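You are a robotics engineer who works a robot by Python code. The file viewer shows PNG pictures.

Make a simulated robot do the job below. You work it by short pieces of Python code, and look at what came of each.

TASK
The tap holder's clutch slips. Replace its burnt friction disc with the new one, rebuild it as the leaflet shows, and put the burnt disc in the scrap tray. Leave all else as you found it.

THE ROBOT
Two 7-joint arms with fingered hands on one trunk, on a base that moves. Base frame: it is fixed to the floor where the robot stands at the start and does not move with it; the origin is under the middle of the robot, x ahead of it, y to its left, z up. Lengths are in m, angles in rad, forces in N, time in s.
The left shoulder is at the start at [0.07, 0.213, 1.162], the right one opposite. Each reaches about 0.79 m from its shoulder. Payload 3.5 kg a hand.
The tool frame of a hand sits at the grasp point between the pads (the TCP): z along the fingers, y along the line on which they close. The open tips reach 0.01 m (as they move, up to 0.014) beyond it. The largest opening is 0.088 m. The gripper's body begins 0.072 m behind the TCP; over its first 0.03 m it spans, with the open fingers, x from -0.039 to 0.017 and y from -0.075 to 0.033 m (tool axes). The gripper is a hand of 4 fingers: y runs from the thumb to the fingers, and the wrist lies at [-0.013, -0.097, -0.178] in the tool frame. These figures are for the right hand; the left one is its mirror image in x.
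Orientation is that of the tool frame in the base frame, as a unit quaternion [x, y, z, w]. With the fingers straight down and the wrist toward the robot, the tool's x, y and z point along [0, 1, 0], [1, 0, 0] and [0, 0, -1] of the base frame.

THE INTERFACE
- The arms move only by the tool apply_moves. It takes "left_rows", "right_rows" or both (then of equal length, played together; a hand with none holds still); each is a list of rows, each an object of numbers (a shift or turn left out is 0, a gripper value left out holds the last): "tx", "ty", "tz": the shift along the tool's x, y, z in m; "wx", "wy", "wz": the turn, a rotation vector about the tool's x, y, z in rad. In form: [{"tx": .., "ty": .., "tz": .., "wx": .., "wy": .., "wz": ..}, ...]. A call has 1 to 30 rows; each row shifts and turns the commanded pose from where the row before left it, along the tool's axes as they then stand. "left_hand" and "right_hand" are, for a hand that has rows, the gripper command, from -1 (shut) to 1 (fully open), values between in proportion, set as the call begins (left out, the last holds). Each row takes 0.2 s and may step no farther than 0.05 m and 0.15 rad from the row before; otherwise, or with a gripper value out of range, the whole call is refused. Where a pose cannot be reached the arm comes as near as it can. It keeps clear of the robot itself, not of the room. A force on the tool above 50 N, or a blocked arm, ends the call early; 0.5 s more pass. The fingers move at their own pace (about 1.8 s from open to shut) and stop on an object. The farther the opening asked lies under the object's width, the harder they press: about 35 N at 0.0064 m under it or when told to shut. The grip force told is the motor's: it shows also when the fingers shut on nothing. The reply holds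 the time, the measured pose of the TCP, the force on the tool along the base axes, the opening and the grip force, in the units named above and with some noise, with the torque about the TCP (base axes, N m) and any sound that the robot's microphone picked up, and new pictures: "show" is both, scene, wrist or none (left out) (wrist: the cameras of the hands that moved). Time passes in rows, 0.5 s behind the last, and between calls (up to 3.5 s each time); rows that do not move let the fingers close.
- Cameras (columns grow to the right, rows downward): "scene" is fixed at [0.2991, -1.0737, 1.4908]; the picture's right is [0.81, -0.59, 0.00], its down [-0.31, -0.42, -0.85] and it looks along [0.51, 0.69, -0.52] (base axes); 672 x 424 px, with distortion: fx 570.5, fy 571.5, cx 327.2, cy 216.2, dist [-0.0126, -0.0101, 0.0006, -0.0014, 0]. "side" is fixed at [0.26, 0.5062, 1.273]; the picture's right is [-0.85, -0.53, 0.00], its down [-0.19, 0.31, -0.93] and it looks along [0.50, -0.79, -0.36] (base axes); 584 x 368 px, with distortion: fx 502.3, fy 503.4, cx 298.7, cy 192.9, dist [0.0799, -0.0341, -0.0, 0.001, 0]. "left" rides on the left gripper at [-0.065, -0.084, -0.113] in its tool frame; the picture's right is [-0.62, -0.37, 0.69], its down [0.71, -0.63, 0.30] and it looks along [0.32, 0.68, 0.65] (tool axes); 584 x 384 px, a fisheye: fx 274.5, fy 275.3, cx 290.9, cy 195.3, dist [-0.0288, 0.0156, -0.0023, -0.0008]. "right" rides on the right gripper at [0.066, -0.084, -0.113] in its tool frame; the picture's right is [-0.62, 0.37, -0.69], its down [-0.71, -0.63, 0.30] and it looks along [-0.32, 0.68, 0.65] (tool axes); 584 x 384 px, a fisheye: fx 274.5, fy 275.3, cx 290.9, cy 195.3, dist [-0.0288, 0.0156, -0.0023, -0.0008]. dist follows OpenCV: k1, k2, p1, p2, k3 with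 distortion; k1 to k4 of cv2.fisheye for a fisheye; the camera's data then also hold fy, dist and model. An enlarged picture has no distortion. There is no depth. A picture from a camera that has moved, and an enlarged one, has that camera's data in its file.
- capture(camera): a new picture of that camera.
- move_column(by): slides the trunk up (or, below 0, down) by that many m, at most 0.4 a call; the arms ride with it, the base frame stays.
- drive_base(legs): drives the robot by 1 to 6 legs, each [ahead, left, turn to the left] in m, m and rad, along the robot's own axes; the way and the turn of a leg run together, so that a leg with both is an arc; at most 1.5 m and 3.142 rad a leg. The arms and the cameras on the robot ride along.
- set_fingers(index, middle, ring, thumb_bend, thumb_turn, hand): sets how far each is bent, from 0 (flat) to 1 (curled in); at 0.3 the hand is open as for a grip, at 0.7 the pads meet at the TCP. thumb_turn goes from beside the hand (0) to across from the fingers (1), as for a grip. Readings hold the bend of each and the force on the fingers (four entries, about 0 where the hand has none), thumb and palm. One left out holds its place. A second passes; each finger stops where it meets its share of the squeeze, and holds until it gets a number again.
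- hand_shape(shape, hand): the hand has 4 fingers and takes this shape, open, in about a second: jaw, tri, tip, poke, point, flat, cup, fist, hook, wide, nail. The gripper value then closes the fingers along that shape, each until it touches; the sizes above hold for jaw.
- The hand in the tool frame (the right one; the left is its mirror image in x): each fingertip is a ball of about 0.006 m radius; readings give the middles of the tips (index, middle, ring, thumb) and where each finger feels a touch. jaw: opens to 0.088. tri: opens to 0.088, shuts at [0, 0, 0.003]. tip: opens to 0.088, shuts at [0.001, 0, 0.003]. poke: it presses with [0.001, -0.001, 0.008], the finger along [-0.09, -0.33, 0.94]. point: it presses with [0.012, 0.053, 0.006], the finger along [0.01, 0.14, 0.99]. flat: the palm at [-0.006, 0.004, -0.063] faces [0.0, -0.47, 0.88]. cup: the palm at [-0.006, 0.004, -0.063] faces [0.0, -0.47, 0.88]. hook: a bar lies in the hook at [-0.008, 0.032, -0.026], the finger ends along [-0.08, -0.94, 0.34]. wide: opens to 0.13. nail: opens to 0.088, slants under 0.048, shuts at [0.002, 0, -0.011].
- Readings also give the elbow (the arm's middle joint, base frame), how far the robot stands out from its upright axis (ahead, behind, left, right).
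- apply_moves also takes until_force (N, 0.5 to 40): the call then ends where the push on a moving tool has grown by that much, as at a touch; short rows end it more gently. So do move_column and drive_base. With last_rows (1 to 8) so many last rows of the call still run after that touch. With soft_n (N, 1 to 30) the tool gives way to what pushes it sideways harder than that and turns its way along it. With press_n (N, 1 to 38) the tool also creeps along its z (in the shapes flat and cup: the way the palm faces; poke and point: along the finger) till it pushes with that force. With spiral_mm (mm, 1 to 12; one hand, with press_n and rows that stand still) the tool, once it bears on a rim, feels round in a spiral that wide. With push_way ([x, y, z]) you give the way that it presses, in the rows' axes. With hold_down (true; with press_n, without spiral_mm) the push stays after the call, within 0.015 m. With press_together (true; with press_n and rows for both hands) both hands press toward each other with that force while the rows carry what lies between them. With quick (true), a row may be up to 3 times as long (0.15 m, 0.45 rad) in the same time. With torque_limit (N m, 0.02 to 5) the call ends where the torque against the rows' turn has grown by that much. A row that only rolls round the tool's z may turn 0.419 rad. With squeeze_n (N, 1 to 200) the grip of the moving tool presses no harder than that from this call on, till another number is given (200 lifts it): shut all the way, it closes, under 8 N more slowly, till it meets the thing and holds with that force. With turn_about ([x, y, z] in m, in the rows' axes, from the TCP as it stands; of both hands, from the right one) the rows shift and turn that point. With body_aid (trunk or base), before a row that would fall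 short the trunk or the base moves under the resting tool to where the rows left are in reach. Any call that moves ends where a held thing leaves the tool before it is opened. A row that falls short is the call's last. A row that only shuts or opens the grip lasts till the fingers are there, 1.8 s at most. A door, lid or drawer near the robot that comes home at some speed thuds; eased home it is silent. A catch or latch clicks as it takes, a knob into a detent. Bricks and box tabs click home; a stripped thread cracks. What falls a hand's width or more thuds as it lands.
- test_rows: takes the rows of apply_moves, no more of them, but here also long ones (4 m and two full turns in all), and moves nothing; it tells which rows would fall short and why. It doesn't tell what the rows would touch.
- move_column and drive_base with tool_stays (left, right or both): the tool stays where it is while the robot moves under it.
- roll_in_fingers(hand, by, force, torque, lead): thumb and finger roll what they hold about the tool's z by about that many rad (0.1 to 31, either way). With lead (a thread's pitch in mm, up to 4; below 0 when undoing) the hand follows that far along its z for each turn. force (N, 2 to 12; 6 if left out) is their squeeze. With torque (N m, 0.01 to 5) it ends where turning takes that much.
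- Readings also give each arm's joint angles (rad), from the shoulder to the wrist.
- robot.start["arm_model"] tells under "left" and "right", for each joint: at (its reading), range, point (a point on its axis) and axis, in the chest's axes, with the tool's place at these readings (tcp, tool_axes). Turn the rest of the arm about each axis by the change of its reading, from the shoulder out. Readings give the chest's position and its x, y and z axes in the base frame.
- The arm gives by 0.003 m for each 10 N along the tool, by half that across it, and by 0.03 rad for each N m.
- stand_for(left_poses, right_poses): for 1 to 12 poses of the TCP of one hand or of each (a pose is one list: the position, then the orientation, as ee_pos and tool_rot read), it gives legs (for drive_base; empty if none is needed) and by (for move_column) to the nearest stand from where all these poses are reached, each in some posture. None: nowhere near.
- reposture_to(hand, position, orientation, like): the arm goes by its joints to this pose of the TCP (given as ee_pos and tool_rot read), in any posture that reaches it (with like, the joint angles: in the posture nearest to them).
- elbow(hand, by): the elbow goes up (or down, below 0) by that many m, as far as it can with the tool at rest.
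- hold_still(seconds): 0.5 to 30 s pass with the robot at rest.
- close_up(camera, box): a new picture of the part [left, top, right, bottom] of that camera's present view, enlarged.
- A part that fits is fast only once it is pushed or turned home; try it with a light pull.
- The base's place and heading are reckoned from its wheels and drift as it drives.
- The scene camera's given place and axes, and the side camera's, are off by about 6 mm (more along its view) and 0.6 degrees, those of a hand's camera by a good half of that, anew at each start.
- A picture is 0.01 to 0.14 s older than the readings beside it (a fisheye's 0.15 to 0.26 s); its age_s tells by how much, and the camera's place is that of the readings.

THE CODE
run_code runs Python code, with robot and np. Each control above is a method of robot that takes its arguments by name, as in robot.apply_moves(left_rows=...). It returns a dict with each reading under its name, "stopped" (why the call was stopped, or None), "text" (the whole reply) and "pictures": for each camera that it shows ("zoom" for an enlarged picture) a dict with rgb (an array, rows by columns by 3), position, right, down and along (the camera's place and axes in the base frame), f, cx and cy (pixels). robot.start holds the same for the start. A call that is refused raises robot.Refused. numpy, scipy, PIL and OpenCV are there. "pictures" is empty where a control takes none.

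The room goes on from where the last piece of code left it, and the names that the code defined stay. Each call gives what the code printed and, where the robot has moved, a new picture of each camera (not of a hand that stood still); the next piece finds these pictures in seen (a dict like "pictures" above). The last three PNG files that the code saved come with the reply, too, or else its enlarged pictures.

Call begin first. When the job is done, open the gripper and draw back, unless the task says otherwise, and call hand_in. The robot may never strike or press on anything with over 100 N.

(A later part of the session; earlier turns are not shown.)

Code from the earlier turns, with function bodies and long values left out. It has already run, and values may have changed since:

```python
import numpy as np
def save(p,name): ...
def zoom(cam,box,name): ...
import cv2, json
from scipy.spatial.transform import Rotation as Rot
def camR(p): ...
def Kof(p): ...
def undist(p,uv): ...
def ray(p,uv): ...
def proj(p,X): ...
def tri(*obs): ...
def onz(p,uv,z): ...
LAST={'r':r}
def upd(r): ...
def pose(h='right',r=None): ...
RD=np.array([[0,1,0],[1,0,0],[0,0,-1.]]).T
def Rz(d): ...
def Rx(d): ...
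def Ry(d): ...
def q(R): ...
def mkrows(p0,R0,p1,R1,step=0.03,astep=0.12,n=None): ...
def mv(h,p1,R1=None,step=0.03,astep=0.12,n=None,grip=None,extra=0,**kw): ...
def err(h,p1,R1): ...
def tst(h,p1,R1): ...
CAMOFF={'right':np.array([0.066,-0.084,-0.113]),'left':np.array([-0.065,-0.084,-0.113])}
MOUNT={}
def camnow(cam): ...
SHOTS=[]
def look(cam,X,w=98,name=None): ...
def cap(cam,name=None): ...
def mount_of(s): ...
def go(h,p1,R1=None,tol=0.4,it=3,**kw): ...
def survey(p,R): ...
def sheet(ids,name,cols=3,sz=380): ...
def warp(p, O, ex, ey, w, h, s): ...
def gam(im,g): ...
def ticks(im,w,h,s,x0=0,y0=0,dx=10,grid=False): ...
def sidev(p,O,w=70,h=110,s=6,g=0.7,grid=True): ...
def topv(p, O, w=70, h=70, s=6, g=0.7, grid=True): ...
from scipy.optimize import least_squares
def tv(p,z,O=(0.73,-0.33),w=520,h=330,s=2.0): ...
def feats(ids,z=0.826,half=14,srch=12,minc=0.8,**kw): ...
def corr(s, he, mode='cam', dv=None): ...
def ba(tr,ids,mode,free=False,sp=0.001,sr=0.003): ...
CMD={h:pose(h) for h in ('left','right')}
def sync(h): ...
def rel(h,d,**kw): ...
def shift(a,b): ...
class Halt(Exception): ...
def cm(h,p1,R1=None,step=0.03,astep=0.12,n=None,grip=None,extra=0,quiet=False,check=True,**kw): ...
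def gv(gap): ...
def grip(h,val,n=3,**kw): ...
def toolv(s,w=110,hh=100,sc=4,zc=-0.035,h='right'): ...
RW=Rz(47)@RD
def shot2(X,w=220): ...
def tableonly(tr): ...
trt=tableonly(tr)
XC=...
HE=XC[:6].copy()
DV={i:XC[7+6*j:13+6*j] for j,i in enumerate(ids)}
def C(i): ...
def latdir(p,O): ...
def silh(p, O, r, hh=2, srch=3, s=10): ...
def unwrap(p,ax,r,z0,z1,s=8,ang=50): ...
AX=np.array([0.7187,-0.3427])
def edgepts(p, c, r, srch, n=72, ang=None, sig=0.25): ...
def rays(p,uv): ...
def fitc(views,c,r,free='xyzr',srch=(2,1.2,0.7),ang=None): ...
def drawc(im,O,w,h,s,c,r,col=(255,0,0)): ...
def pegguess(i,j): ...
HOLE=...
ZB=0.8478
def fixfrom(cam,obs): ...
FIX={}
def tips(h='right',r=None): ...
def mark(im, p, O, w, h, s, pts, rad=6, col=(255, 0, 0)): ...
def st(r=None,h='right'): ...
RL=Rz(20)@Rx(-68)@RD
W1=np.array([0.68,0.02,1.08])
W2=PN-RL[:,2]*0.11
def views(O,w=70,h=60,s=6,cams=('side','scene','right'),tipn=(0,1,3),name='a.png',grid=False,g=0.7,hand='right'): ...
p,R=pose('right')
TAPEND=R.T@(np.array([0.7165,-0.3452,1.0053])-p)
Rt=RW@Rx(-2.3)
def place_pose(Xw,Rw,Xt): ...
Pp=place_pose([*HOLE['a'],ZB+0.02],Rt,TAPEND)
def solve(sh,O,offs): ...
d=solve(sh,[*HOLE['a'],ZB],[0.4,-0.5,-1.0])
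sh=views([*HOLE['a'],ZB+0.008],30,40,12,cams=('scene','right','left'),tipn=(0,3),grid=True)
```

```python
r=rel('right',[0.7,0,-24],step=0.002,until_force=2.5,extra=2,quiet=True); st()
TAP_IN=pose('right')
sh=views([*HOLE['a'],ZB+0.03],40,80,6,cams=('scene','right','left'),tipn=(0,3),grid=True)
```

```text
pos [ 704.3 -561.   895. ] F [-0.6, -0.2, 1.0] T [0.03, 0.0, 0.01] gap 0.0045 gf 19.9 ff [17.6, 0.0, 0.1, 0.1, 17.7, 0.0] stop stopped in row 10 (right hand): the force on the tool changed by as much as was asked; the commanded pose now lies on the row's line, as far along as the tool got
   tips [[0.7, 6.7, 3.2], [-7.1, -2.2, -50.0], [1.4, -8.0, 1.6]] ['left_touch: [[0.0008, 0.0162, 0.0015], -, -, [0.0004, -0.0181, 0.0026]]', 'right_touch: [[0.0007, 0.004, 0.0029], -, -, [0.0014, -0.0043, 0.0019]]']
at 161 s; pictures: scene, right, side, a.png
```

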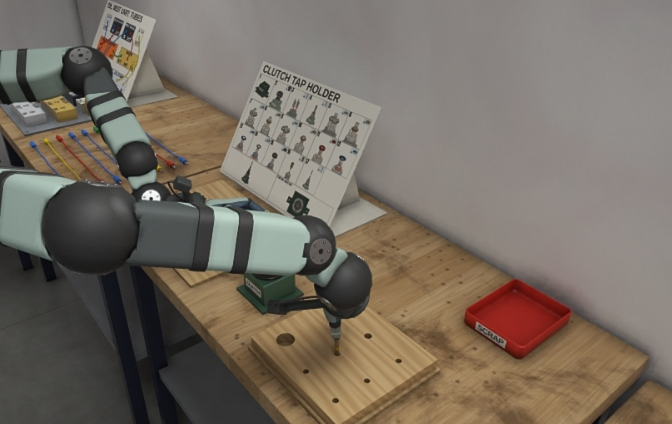

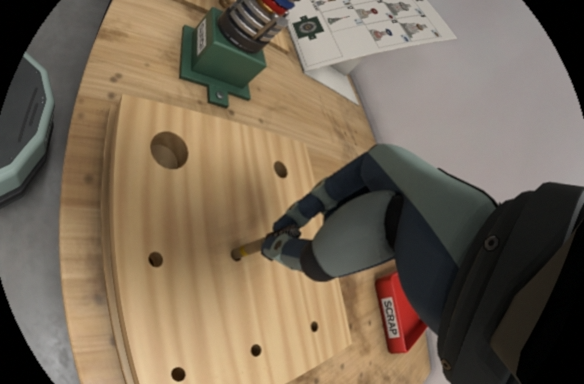

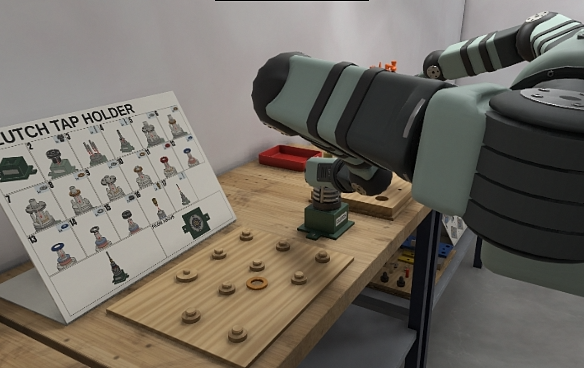

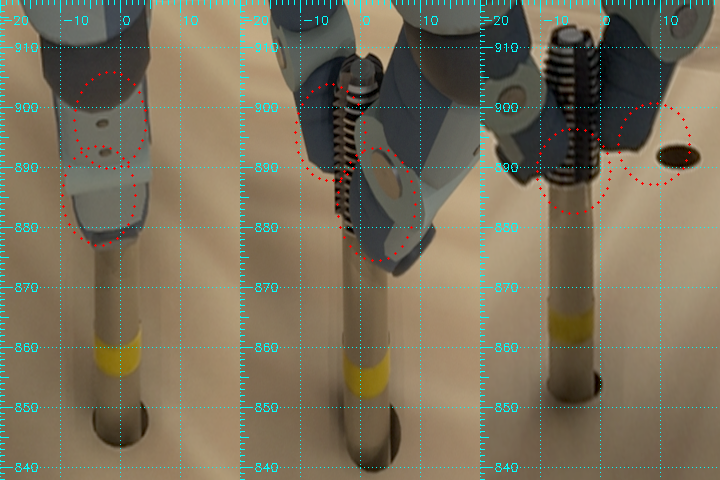

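```python
grip('right',gv(0.03),n=5)
rel('right',[0,0,40],step=0.01)
cm('right',[0.706,-0.54,1.05],RW)
upd(robot.hand_shape(shape='tri',hand='right'))
cm('right',[*AX,1.05],RW,grip=gv(0.032))
e,a=err('right',[*AX,1.05],RW); print(e,a)
r=cm('right',[AX[0],AX[1]+0.001,0.980],RW,step=0.008,until_force=3,extra=2); st()
sh=views([*AX,0.975],60,60,7,cams=('scene','right','left'),grid=True)
```

```text
[-0.5 -0.9 -0.4] [ 0.1939 -0.4459  0.0707]
pos [ 719.8 -340.6  979.6] F [0.5, -0.9, -0.5] T [0.02, -0.03, 0.02] gap 0.0313 gf 0.0 ff [0.1, 0.0, 0.0, 0.0, 0.1, 0.0] stop None
   tips [[6.8, 21.6, 3.1], [-7.5, 21.4, 3.1], [0.1, -23.8, 3.8]] ['left_mean force: [-0.51, -0.89, 1.26]', 'left_touch: [[0.0018, 0.0176, 0.0023], -, -, [0.0, -0.0173, 0.0027]]', 'right_mean force: [0.17, 0.31, -0.19]']
at 172 s; pictures: scene, right, side, a.png
```

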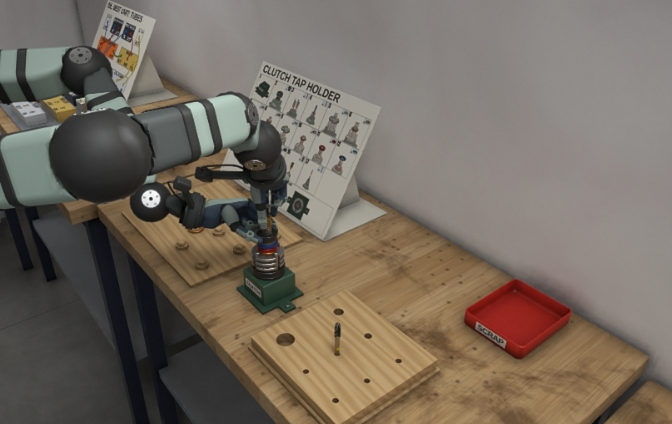

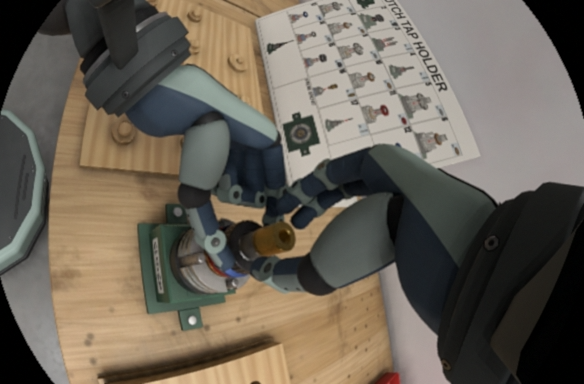

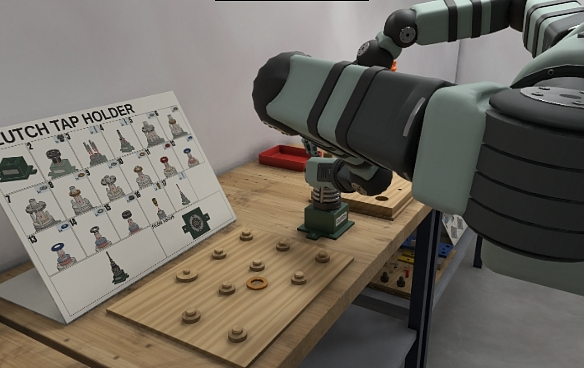

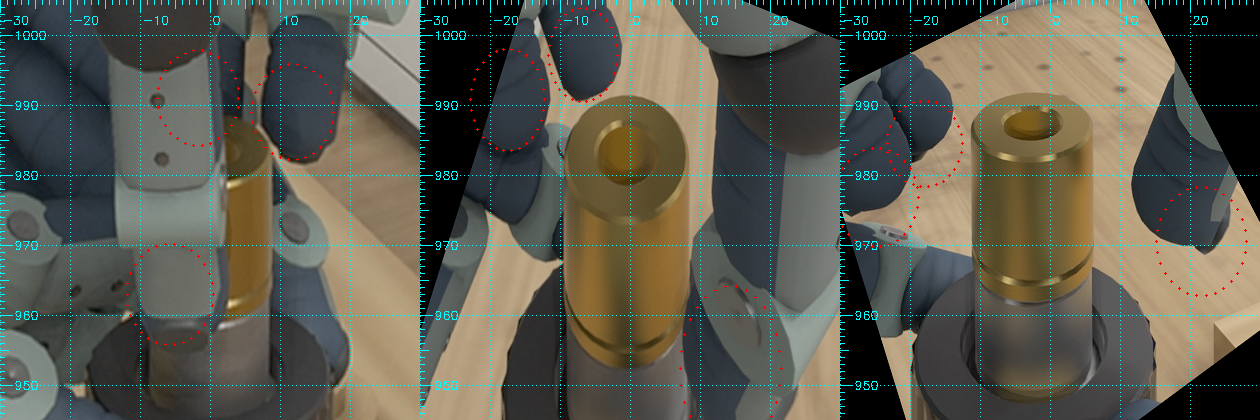

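```python
rel('right',[-1,-1,0],extra=1)
r=grip('right',-1,n=6,squeeze_n=20); st()
for k in range(3):
    r=rel('right',[0,0,5],step=0.001,until_force=20,extra=2,quiet=True); st()
    if r['stopped']: break
sh=views([*AX,0.975],60,70,7,cams=('scene','right','left'),grid=True)
```

```text
pos [ 719.9 -341.7  981.7] F [-1.2, 1.8, 0.5] T [0.01, -0.02, 0.0] gap 0.0085 gf 14.4 ff [7.9, 5.3, 0.1, 0.0, 12.0, 0.0] stop None
   tips [[6.9, 10.6, 4.4], [-7.7, 8.3, 3.2], [0.5, -13.2, 2.2]] ['left_mean force: [-0.16, -1.64, 1.22]', 'left_touch: [[0.0005, 0.0175, 0.0021], -, -, [0.0001, -0.0173, 0.0031]]', 'right_mean force: [-0.04, 0.65, 0.2]', 'right_touch: [[0.0041, 0.0058, 0.0042], [-0.0059, 0.0066, 0.0038], -, [-0.0002, -0.0093, 0.0021]]']
note: off by (array([-1.9, -0.8,  3.8]), array([ 0.0453, -0.5106,  0.0707]))
pos [ 719.6 -341.9  981.2] F [-1.5, 1.0, -8.7] T [0.06, -0.03, 0.01] gap 0.0068 gf 20.1 ff [11.9, 7.9, 0.0, 0.0, 17.2, 0.0] stop None
   tips [[7.2, 8.8, 3.6], [-10.5, 8.0, 2.6], [0.0, -12.6, 2.3]] ['left_mean force: [0.72, -1.01, 0.05]', 'left_touch: [[-0.0008, 0.0166, 0.0033], -, -, [-0.0011, -0.0172, 0.0036]]', 'right_mean force: [-1.06, 0.69, -7.02]', 'right_touch: [[0.005, 0.0071, 0.004], [-0.0072, 0.0043, 0.0047], -, [-0.0006, -0.0087, 0.002]]']
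pos [ 719.1 -341.5  988.4] F [1.3, 1.0, -1.0] T [0.03, -0.01, 0.02] gap 0.0071 gf 14.2 ff [9.8, 5.1, 0.0, 0.0, 12.7, 0.0] stop None
   tips [[7.4, 10.4, 4.1], [-7.2, 8.0, 3.0], [-2.0, -13.2, 1.8]] ['left_mean force: [-0.09, -0.64, -0.37]', 'left_touch: [[-0.001, 0.0167, 0.0031], -, -, [-0.001, -0.0182, 0.0031]]', 'right_mean force: [0.71, 0.92, -0.73]', 'right_touch: [[0.0061, 0.0067, 0.0042], [-0.0037, 0.0056, 0.006], -, [-0.0008, -0.0086, 0.0017]]', 'heard: pop']
pos [ 719.5 -340.6  993.3] F [-0.4, 0.6, -1.1] T [0.01, -0.02, 0.03] gap 0.0065 gf 13.9 ff [10.6, 4.8, 0.0, 0.0, 12.4, 0.0] stop None
   tips [[7.4, 10.4, 4.1], [-7.3, 7.0, 2.9], [0.3, -12.9, 2.0]] ['left_mean force: [-0.7, -0.74, 0.09]', 'left_touch: [[-0.0014, 0.0156, 0.0036], -, -, [-0.0015, -0.0179, 0.0022]]', 'right_mean force: [0.47, 0.2, -0.27]', 'right_touch: [[0.0069, 0.0071, 0.0048], [-0.0045, 0.0054, 0.0049], -, [0.0019, -0.0092, 0.0028]]']
at 181 s; pictures: scene, right, side, a.png
```

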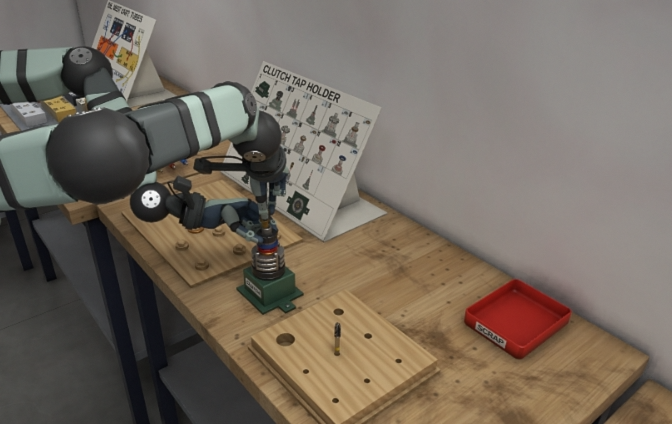

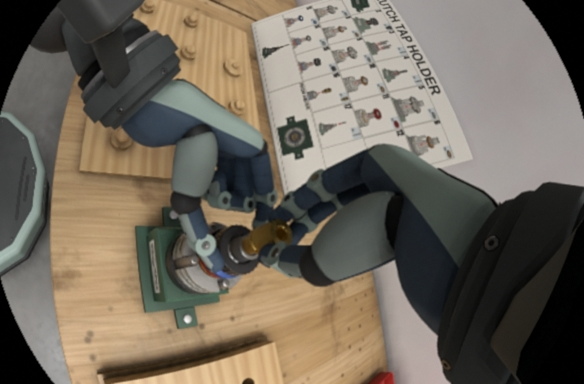

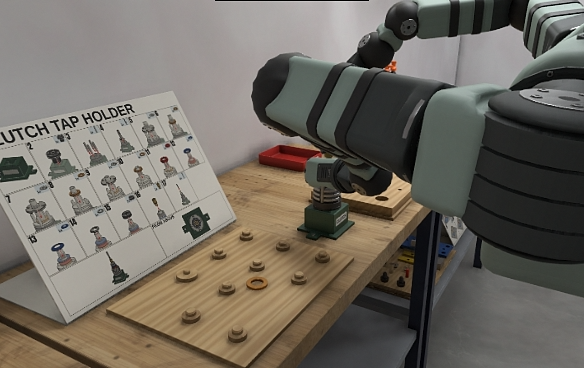

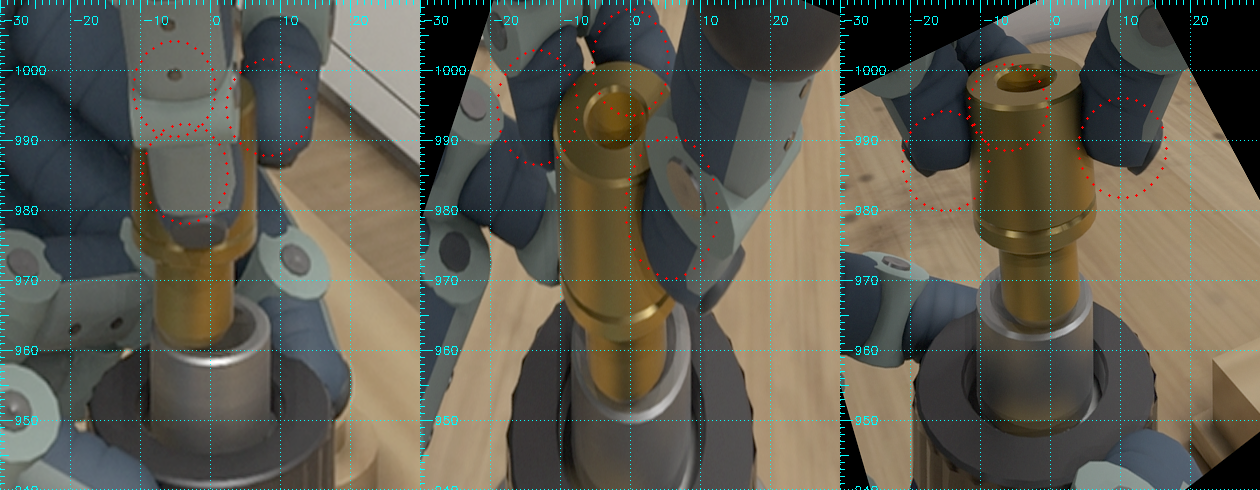

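```python
rel('right',[0,0,20],step=0.005,extra=2); st()
sh=views([*AX,0.995],50,70,7,cams=('scene','right','left'),grid=True,name='b.png')
cm('right',[0.73,-0.42,1.04],RW)
cm('right',[*HOLE['collet'],1.0],RW)
r=cm('right',[*HOLE['collet'],ZB+0.029+0.012],RW,step=0.015,extra=2); st()
sh=views([*HOLE['collet'],ZB+0.018],40,60,8,cams=('scene','right','left'),grid=True)
```

```text
pos [ 720.  -341.3 1014.6] F [-0.7, 0.2, -1.0] T [0.0, -0.01, 0.01] gap 0.0071 gf 14.4 ff [11.3, 1.9, 0.1, 0.1, 12.7, 0.0] stop None
   tips [[9.2, 9.5, 3.9], [-8.1, 6.1, 1.8], [-1.1, -11.6, 2.1]] ['left_mean force: [-0.55, 0.04, -0.09]', 'left_touch: [[-0.001, 0.0153, 0.0027], -, -, [-0.001, -0.0183, 0.0036]]', 'right_mean force: [-0.14, 0.09, -0.76]', 'right_touch: [[0.0082, 0.007, 0.0042], [-0.0036, 0.0038, 0.0026], -, [0.0006, -0.0086, 0.0013]]']
note: off by (array([-2.7,  1.3, -3.7]), array([-0.0646,  0.1486, -0.1845]))
pos [ 773.  -560.7  892.5] F [0.7, -0.8, -1.2] T [0.02, 0.05, -0.01] gap 0.0071 gf 14.2 ff [13.8, 4.3, 0.0, 0.0, 12.7, 0.1] stop None
   tips [[8.2, 11.2, 4.0], [-7.2, 3.3, 0.0], [0.1, -11.0, 1.7]] ['left_mean force: [-0.61, 0.3, -0.56]', 'left_touch: [[-0.0008, 0.0162, 0.0021], -, -, [-0.0014, -0.0176, 0.0026]]', 'right_mean force: [0.07, 0.33, -0.39]', 'right_touch: [[0.0081, 0.0079, 0.0049], [-0.0032, 0.0028, 0.0033], -, [0.0016, -0.008, 0.0025]]']
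at 187 s; pictures: scene, right, side, b.png, a.png
```

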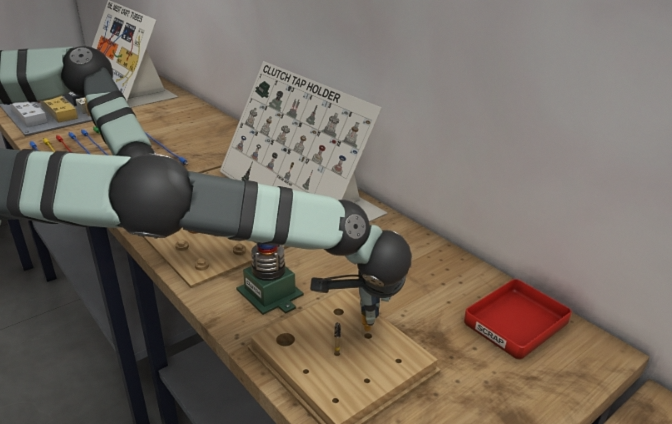

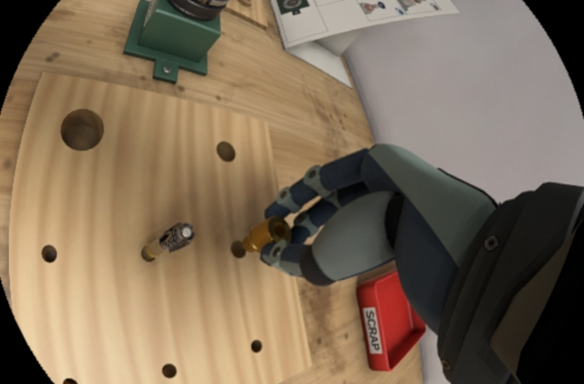

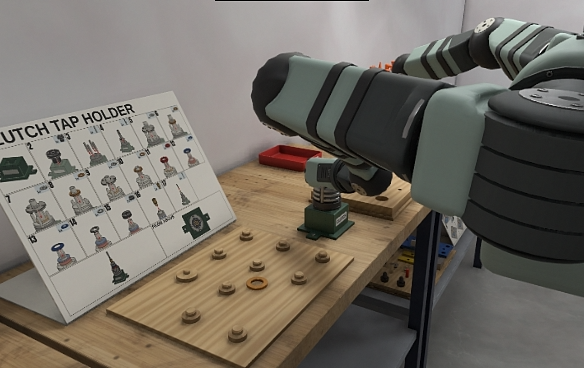

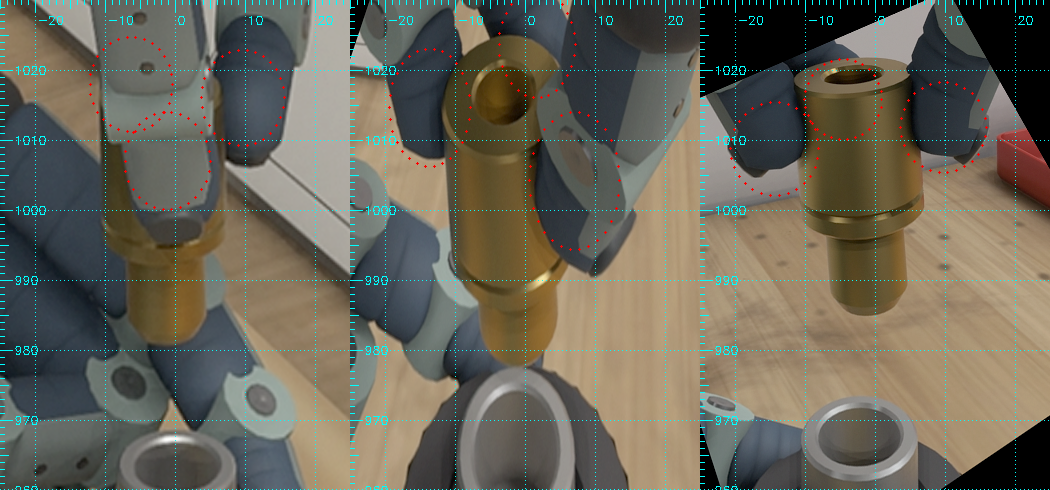

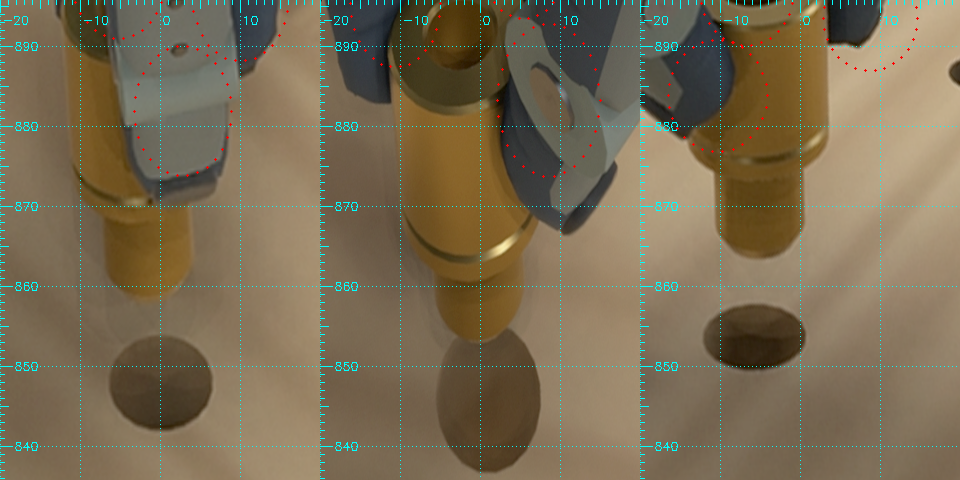

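```python
d=solve(sh,[*HOLE['collet'],ZB],[-1.4,-1.1,0.6])
r=rel('right',[-d[0],-d[1],-11],step=0.004,until_force=3,quiet=True)
r=rel('right',[0,0,-19],step=0.002,until_force=3,extra=2,quiet=True); st()
sh=views([*HOLE['collet'],ZB+0.012],40,50,8,cams=('scene','right','left'),grid=True)
```

```text
offset [-1.17  0.84] res [-0.03  0.03 -0.02]
pos [ 771.9 -560.7  876.1] F [-0.5, 0.4, -0.3] T [-0.02, 0.01, -0.03] gap 0.0061 gf 17.0 ff [16.7, 0.7, 0.1, 0.1, 16.3, 0.0] stop stopped in row 5 (right hand): the force on the tool changed by as much as was asked; the commanded pose now lies on the row's line, as far along as the tool got
   tips [[7.9, 11.4, 4.3], [-8.6, 2.5, 0.2], [2.5, -11.5, 1.9]] ['left_touch: [[-0.0008, 0.0158, 0.0032], -, -, [-0.0006, -0.0179, 0.0026]]', 'right_touch: [[0.008, 0.0076, 0.0037], [-0.002, 0.0013, 0.0014], -, [0.0041, -0.0082, 0.0016]]']
at 191 s; pictures: scene, right, side, a.png
```

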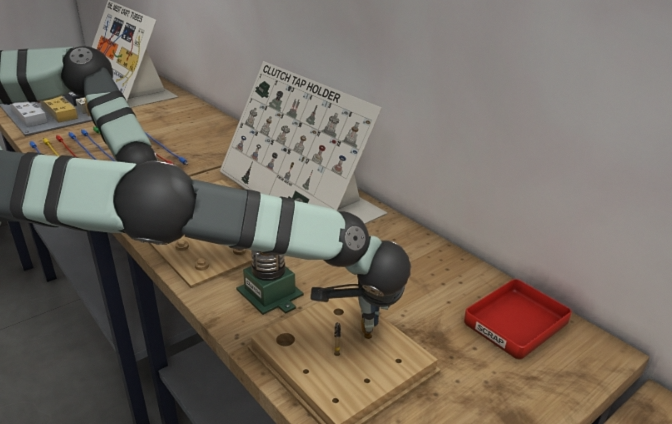

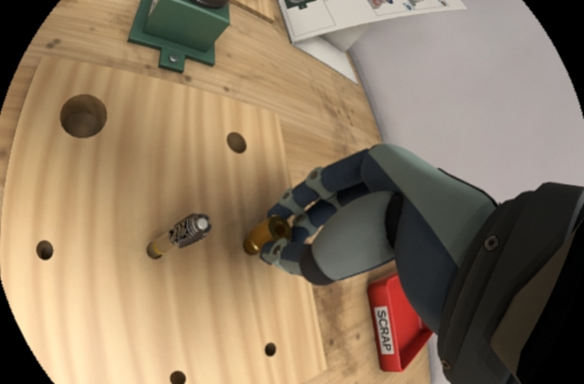

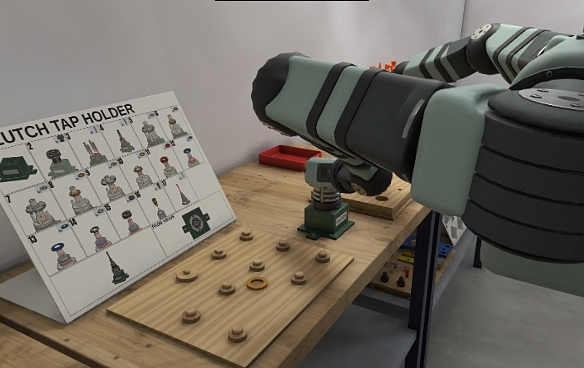

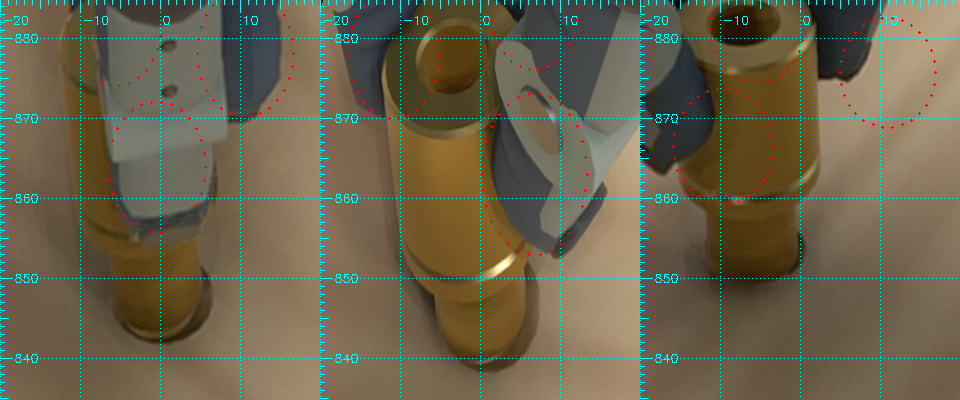

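```python
r=rel('right',[0.8,-1.5,0],extra=1)
r=rel('right',[0.5,-0.5,-13],step=0.0015,until_force=5,extra=2,quiet=True); st()
sh=views([*HOLE['collet'],ZB+0.012],40,50,8,cams=('scene','right','left'),grid=True)
```

```text
pos [ 778.8 -560.8  866.3] F [8.1, -0.1, -0.4] T [0.0, -0.02, -0.08] gap 0.0024 gf 19.3 ff [10.8, 0.0, 0.0, 0.0, 0.1, 0.0] stop stopped in row 11 (right hand): the force on the tool changed by as much as was asked; the commanded pose now lies on the row's line, as far along as the tool got
   tips [[8.7, 3.1, 1.9], [-9.4, -0.8, -1.1], [1.0, 4.4, -3.2]] ['left_mean force: [-0.61, -0.14, -0.07]', 'left_touch: [[-0.0009, 0.0159, 0.0029], -, -, [-0.0022, -0.0181, 0.003]]', 'right_mean force: [1.65, -0.06, 1.98]', 'right_touch: [[0.0082, 0.002, 0.0008], -, -, -]']
at 195 s; pictures: scene, right, side, a.png
```

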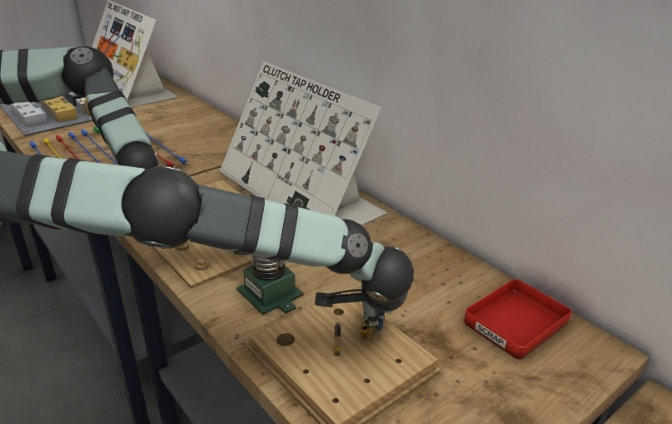

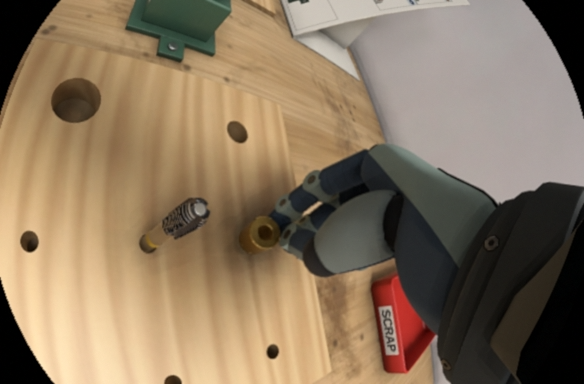

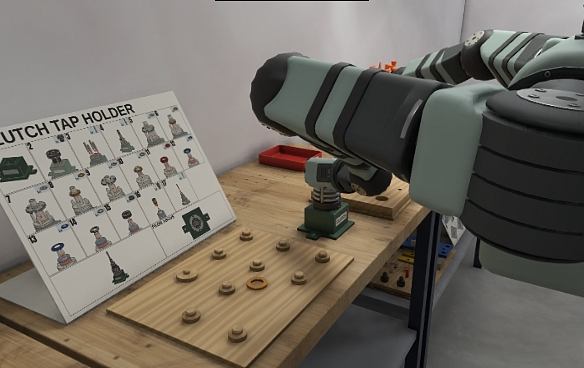

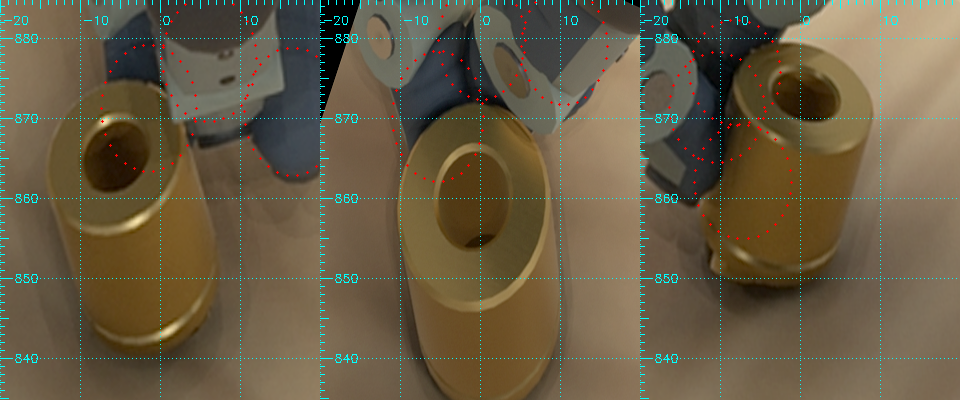

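```python
sync('right')
r=rel('right',[10,-3,0],step=0.002,extra=2); st()
r=rel('right',[5,-3,30],step=0.005,extra=2); st()
sh=views([*HOLE['collet'],ZB+0.012],40,50,8,cams=('scene','right','left'),grid=True)
```

```text
note: off by (array([3.7, 2.5, 1. ]), array([-0.0418, -0.1067, -0.0002]))
pos [ 785.1 -566.3  865.3] F [1.0, 0.8, 0.3] T [-0.01, 0.03, 0.01] gap 0.0 gf 19.9 ff [0.0, 0.0, 0.1, 0.0, 0.1, 0.0] stop None
   tips [[6.7, -1.7, 0.8], [-7.9, -6.8, -2.1], [0.3, 8.0, -3.9]] ['left_mean force: [0.05, -0.82, 0.72]', 'left_touch: [[0.0017, 0.0156, 0.0036], -, -, [-0.0014, -0.0175, 0.0036]]', 'right_mean force: [0.93, 0.27, 0.22]']
pos [ 789.4 -568.6  893.6] F [-0.3, -0.5, -0.5] T [-0.01, -0.01, 0.02] gap 0.0 gf 20.5 ff [0.0, 0.0, 0.0, 0.0, 0.0, 0.0] stop None
   tips [[7.1, -3.6, 0.6], [-7.9, -6.8, -2.1], [0.3, 8.0, -3.9]] ['left_mean force: [0.81, -1.01, 0.28]', 'left_touch: [[0.0013, 0.0157, 0.003], -, -, [-0.001, -0.0184, 0.0031]]', 'right_mean force: [-0.29, 0.16, 0.36]']
at 199 s; pictures: scene, right, side, a.png
```

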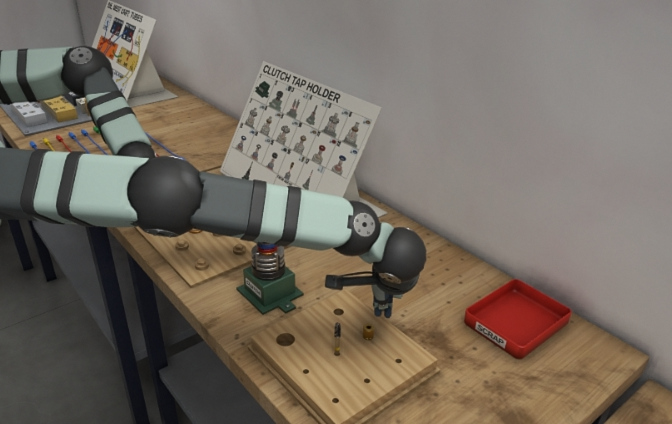

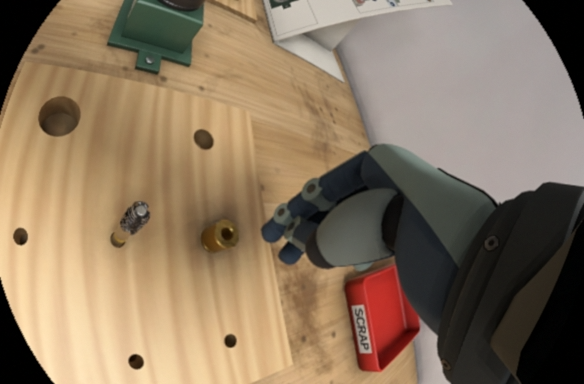

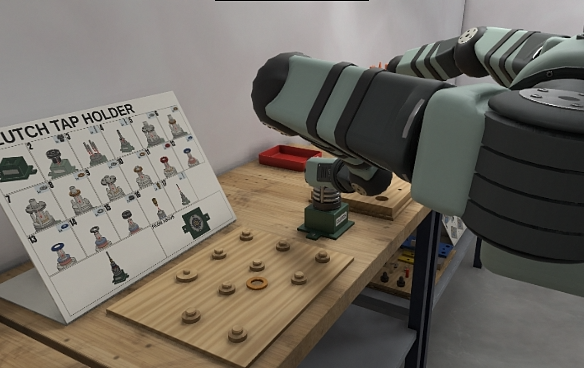

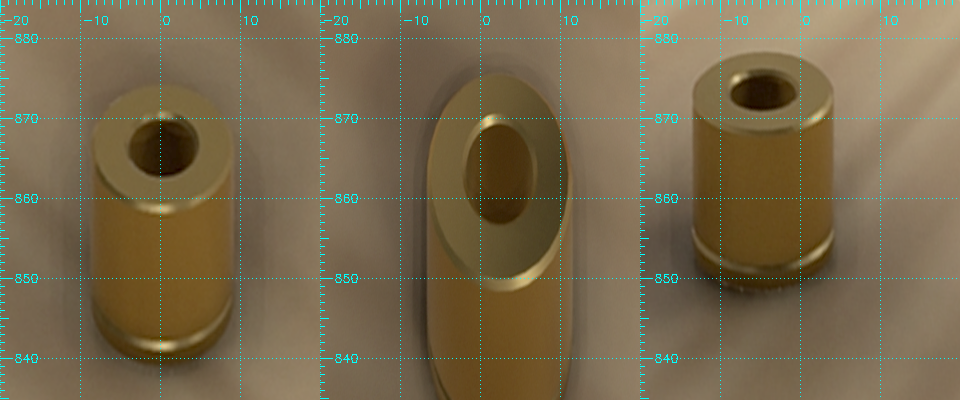

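```python
grip('right',gv(0.03),n=4)
rel('right',[0,0,40],step=0.015)
cm('right',[0.75,-0.52,1.03],RW)
grip('left',gv(0.056),n=5)
sync('left')
cm('left',W2,RL,step=0.015)
cm('left',W1,RL)
cm('left',[0.74,0.29,1.13],RD)
print(LAST['r']['left_elbow'])
r=upd(robot.elbow(hand='left',by=0.12)); sync('left'); print(r['left_elbow'])
upd(robot.hand_shape(shape='tip',hand='right'))
cm('right',[*AX,1.02],RW,grip=gv(0.05),extra=2); st(); print(err('right',[*AX,1.02],RW))
sh=views([*AX,0.945],60,70,7,tipn=(0,3),grid=True)
```

```text
note: off by (array([-2.8,  0.5, -3. ]), array([-0.2431,  0.081 ,  0.1621]))
[0.3721, 0.3433, 1.3531]
[0.3785, 0.2291, 1.4253]
pos [ 719.1 -339.9 1018.1] F [0.5, 0.6, 0.5] T [0.02, -0.01, 0.01] gap 0.0509 gf 0.0 ff [0.0, 0.0, 0.0, 0.1, 0.0, 0.0] stop None
   tips [[0.0, 31.3, 2.8], [-8.1, -4.4, -40.0], [0.0, -31.6, 3.2]] ['left_mean force: [0.2, -0.09, 0.25]', 'right_mean force: [-0.03, 0.29, 0.02]']
(array([-0.4, -2.8,  1.9]), array([ 0.1712, -0.1906, -0.1845]))
at 219 s; pictures: scene, right, left, side, a.png
```

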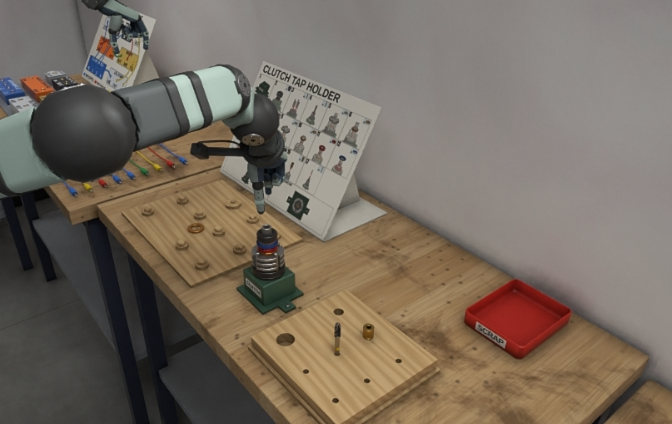

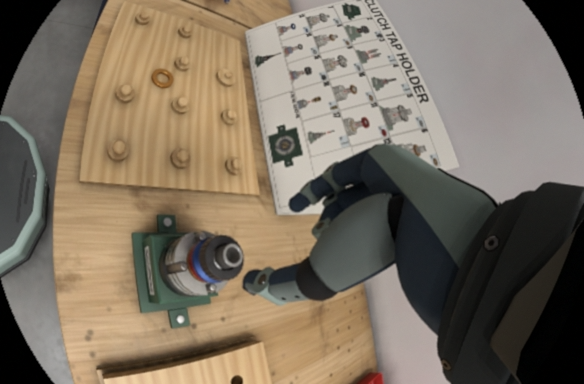

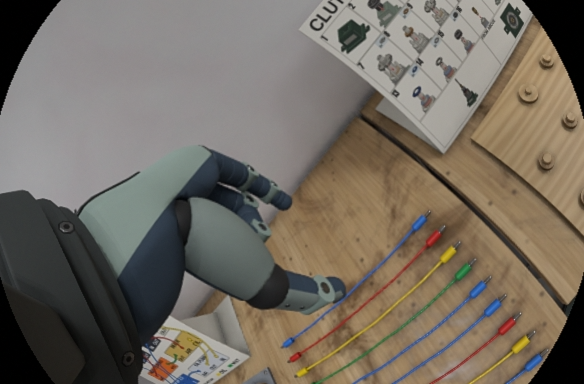

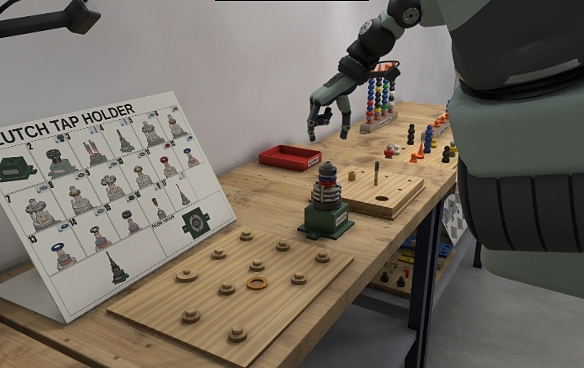

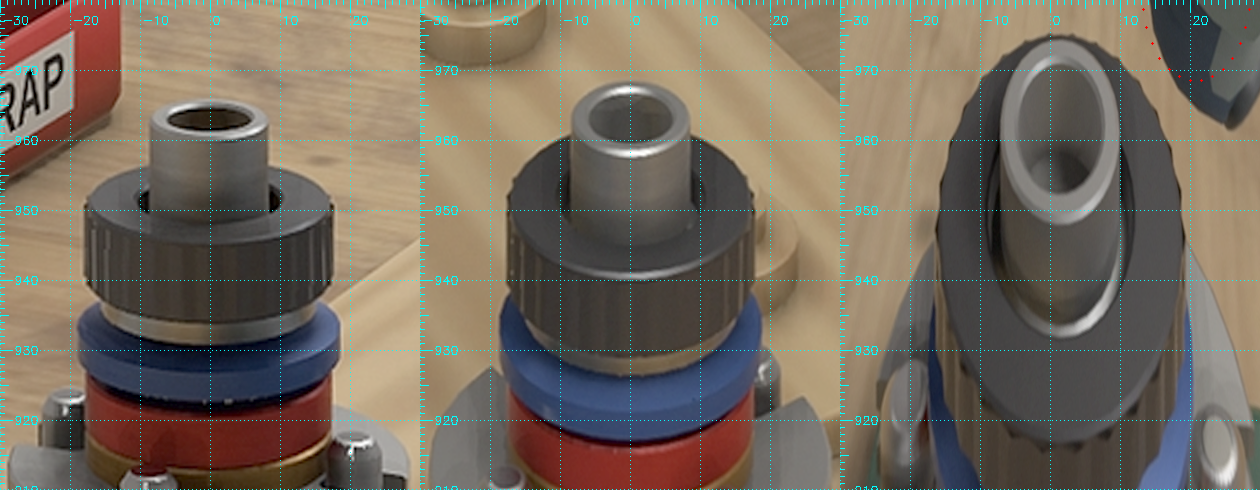

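```python
NUTREF=sh
ZT=XC[6]; MO=(0.74,-0.35); MW,MH=300,300
def gimg(im):
    g=cv2.cvtColor(im,cv2.COLOR_RGB2GRAY).astype(np.float32); return cv2.GaussianBlur(np.log(g+20),(0,0),1.2)
REF=[]
for i in (5,7,9,11,24,28,29,31):
    v=tv(C(i),ZT,MO,MW,MH); REF.append((gimg(v[0]),v[2]))
GM=v[3]
PT=[]
for X,ob in trt:
    x=int(round((-(X[1]-MO[1])*1000+MW/2)*2)); y=int(round((MH/2-(X[0]-MO[0])*1000)*2))
    if not(26<x<2*MW-27 and 26<y<2*MH-27): continue
    have=[o[0] for o in ob]
    for k,i in ((2,9),(1,7),(7,31),(3,11),(0,5),(5,28),(4,24),(6,29)):
        if i in have and REF[k][1][y-14:y+15,x-14:x+15].all():
            PT.append((x,y,REF[k][0][y-14:y+15,x-14:x+15].copy())); break
print(len(PT))
def tcp_of(c):
    R=camR(c)@Rot.from_rotvec(HE[3:]).as_matrix().T@MOUNT['right'][1].T
    return c['position']-R@(CAMOFF['right']+HE[:3]),R
def reloc(verbose=False):
    s=look('right',[0.70,-0.36,ZT],200); c=corr(s,HE,'cam')
    v=tv(c,ZT,MO,MW,MH); g=gimg(v[0]); Xs=[];U=[];sr=11
    for x,y,T in PT:
        if not v[2][y-14:y+15,x-14:x+15].all(): continue
        Cc=cv2.matchTemplate(g[y-14-sr:y+15+sr,x-14-sr:x+15+sr],T,cv2.TM_CCOEFF_NORMED); j,i=np.unravel_index(Cc.argmax(),Cc.shape)
        if Cc[j,i]<0.75 or i in(0,2*sr) or j in(0,2*sr): continue
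        dx=0.5*(Cc[j,i-1]-Cc[j,i+1])/(Cc[j,i-1]-2*Cc[j,i]+Cc[j,i+1]); dy=0.5*(Cc[j-1,i]-Cc[j+1,i])/(Cc[j-1,i]-2*Cc[j,i]+Cc[j+1,i])
        Xs.append(GM[y,x]); U.append(GM[y,x]+np.array([-(j-sr+dy),-(i-sr+dx),0])/2000)
    Xs=np.array(Xs); N=(np.array(U)-c['position'])@camR(c)
    def f(dv):
        k=corr(s,HE,'cam',dv); d=N@camR(k).T; X=k['position']+d*((ZT-k['position'][2])/d[:,2])[:,None]
        return np.concatenate([((X-Xs)[:,:2]*1000/0.2).ravel(),dv[:3]/0.001,dv[3:]/0.002])
    dv=least_squares(f,np.zeros(6),loss='soft_l1',x_scale=1e-3).x; R=least_squares(f,dv,loss='cauchy',x_scale=1e-3); dv=R.x
    e=np.linalg.norm(R.fun[:-6].reshape(-1,2),axis=1)*0.2
    DV[s['id']]=dv; LAST['dv']=(dv,s['position'].copy())
    p,Rr=tcp_of(C(s))
    if verbose: print('reloc n',len(e),'inl',int((e<0.4).sum()),'p',(p*1000).round(1),'reading',(pose()[0]*1000).round(1),'rot vs cmd',np.degrees(Rot.from_matrix(Rr@CMD['right'][1].T).as_rotvec()).round(2))
    return p,Rr,int((e<0.4).sum())
def C(i): 
    s=SHOTS[i] if isinstance(i,(int,np.integer)) else i
    if s['cam']=='right':
        if s['id'] not in DV and 'dv' in LAST and np.linalg.norm(LAST['dv'][1]-s['position'])<0.0004: DV[s['id']]=LAST['dv'][0]
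        return corr(s,HE,'cam',DV.get(s['id']))
    if s['cam'] in FIX: 
        c=dict(s); dv=FIX[s['cam']]; Rc=Rot.from_rotvec(dv[3:]).as_matrix()@camR(s); c.update(position=s['position']+dv[:3],right=Rc[:,0],down=Rc[:,1],along=Rc[:,2]); return c
    return s
reloc(True); reloc(True)
for d in [(0,0,-10),(0,0,-10),(0,0,0),(0,0,0),(1,0,0),(1,0,0),(-1,0,0),(-1,0,0),(0,-1,0),(0,-1,0),(0,0,-1),(0,0,-1)]:
    rel('right',d,extra=1); print(d,(CMD['right'][0]*1000).round(1),end=' '); reloc(True)
sh=views([*AX,0.975],70,70,6,tipn=(0,3),grid=True)
```

```text
193
reloc n 112 inl 89 p [ 718.5 -340.2 1018. ] reading [ 719.1 -339.9 1018.1] rot vs cmd [-0.32  0.17  0.09]
reloc n 112 inl 90 p [ 718.5 -340.2 1018.1] reading [ 719.1 -339.9 1018.1] rot vs cmd [-0.34  0.16  0.08]
(0, 0, -10) [ 718.7 -342.7 1010. ] reloc n 107 inl 83 p [ 719.2 -341.3 1010.5] reading [ 717.5 -340.5 1008.5] rot vs cmd [-0.26  0.23  0.11]
(0, 0, -10) [ 718.7 -342.7 1000. ] reloc n 102 inl 81 p [ 719.9 -341.4 1000.1] reading [ 720.2 -340.5  998.8] rot vs cmd [-0.29  0.19  0.12]
(0, 0, 0) [ 718.7 -342.7 1000. ] reloc n 100 inl 75 p [ 719.7 -341.4  997.8] reading [ 719.9 -340.5  999.1] rot vs cmd [-0.24  0.15  0.09]
(0, 0, 0) [ 718.7 -342.7 1000. ] reloc n 100 inl 76 p [ 720.  -341.5  997.9] reading [ 719.9 -340.5  999.2] rot vs cmd [-0.23  0.18  0.08]
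(1, 0, 0) [ 719.7 -342.7 1000. ] reloc n 100 inl 78 p [ 720.  -341.4  997.9] reading [ 721.1 -340.4  998.3] rot vs cmd [-0.25  0.19  0.08]
(1, 0, 0) [ 720.7 -342.7 1000. ] reloc n 102 inl 76 p [ 721.2 -341.8  998.1] reading [ 721.1 -340.3  998.3] rot vs cmd [-0.22  0.18  0.09]
(-1, 0, 0) [ 719.7 -342.7 1000. ] reloc n 102 inl 79 p [ 721.2 -341.8  998.1] reading [ 721.1 -340.4  998.3] rot vs cmd [-0.22  0.2   0.09]
(-1, 0, 0) [ 718.7 -342.7 1000. ] reloc n 102 inl 78 p [ 720.  -341.7  998.4] reading [ 718.6 -340.7  999.2] rot vs cmd [-0.26  0.14  0.08]
(0, -1, 0) [ 718.7 -343.7 1000. ] reloc n 100 inl 77 p [ 719.8 -342.7  997.7] reading [ 719.5 -343.1  997.7] rot vs cmd [-0.22  0.14  0.08]
(0, -1, 0) [ 718.7 -344.7 1000. ] reloc n 101 inl 77 p [ 719.6 -343.4  998. ] reading [ 719.1 -342.5  999.2] rot vs cmd [-0.25  0.16  0.08]
(0, 0, -1) [ 718.7 -344.7  999. ] reloc n 101 inl 74 p [ 719.3 -344.2  997.9] reading [ 719.6 -342.8  997.7] rot vs cmd [-0.28  0.14  0.08]
(0, 0, -1) [ 718.7 -344.7  998. ] reloc n 98 inl 72 p [ 719.1 -344.2  996.8] reading [ 719.8 -343.1  996.2] rot vs cmd [-0.28  0.17  0.09]
at 225 s; pictures: scene, right, side, a.png
```

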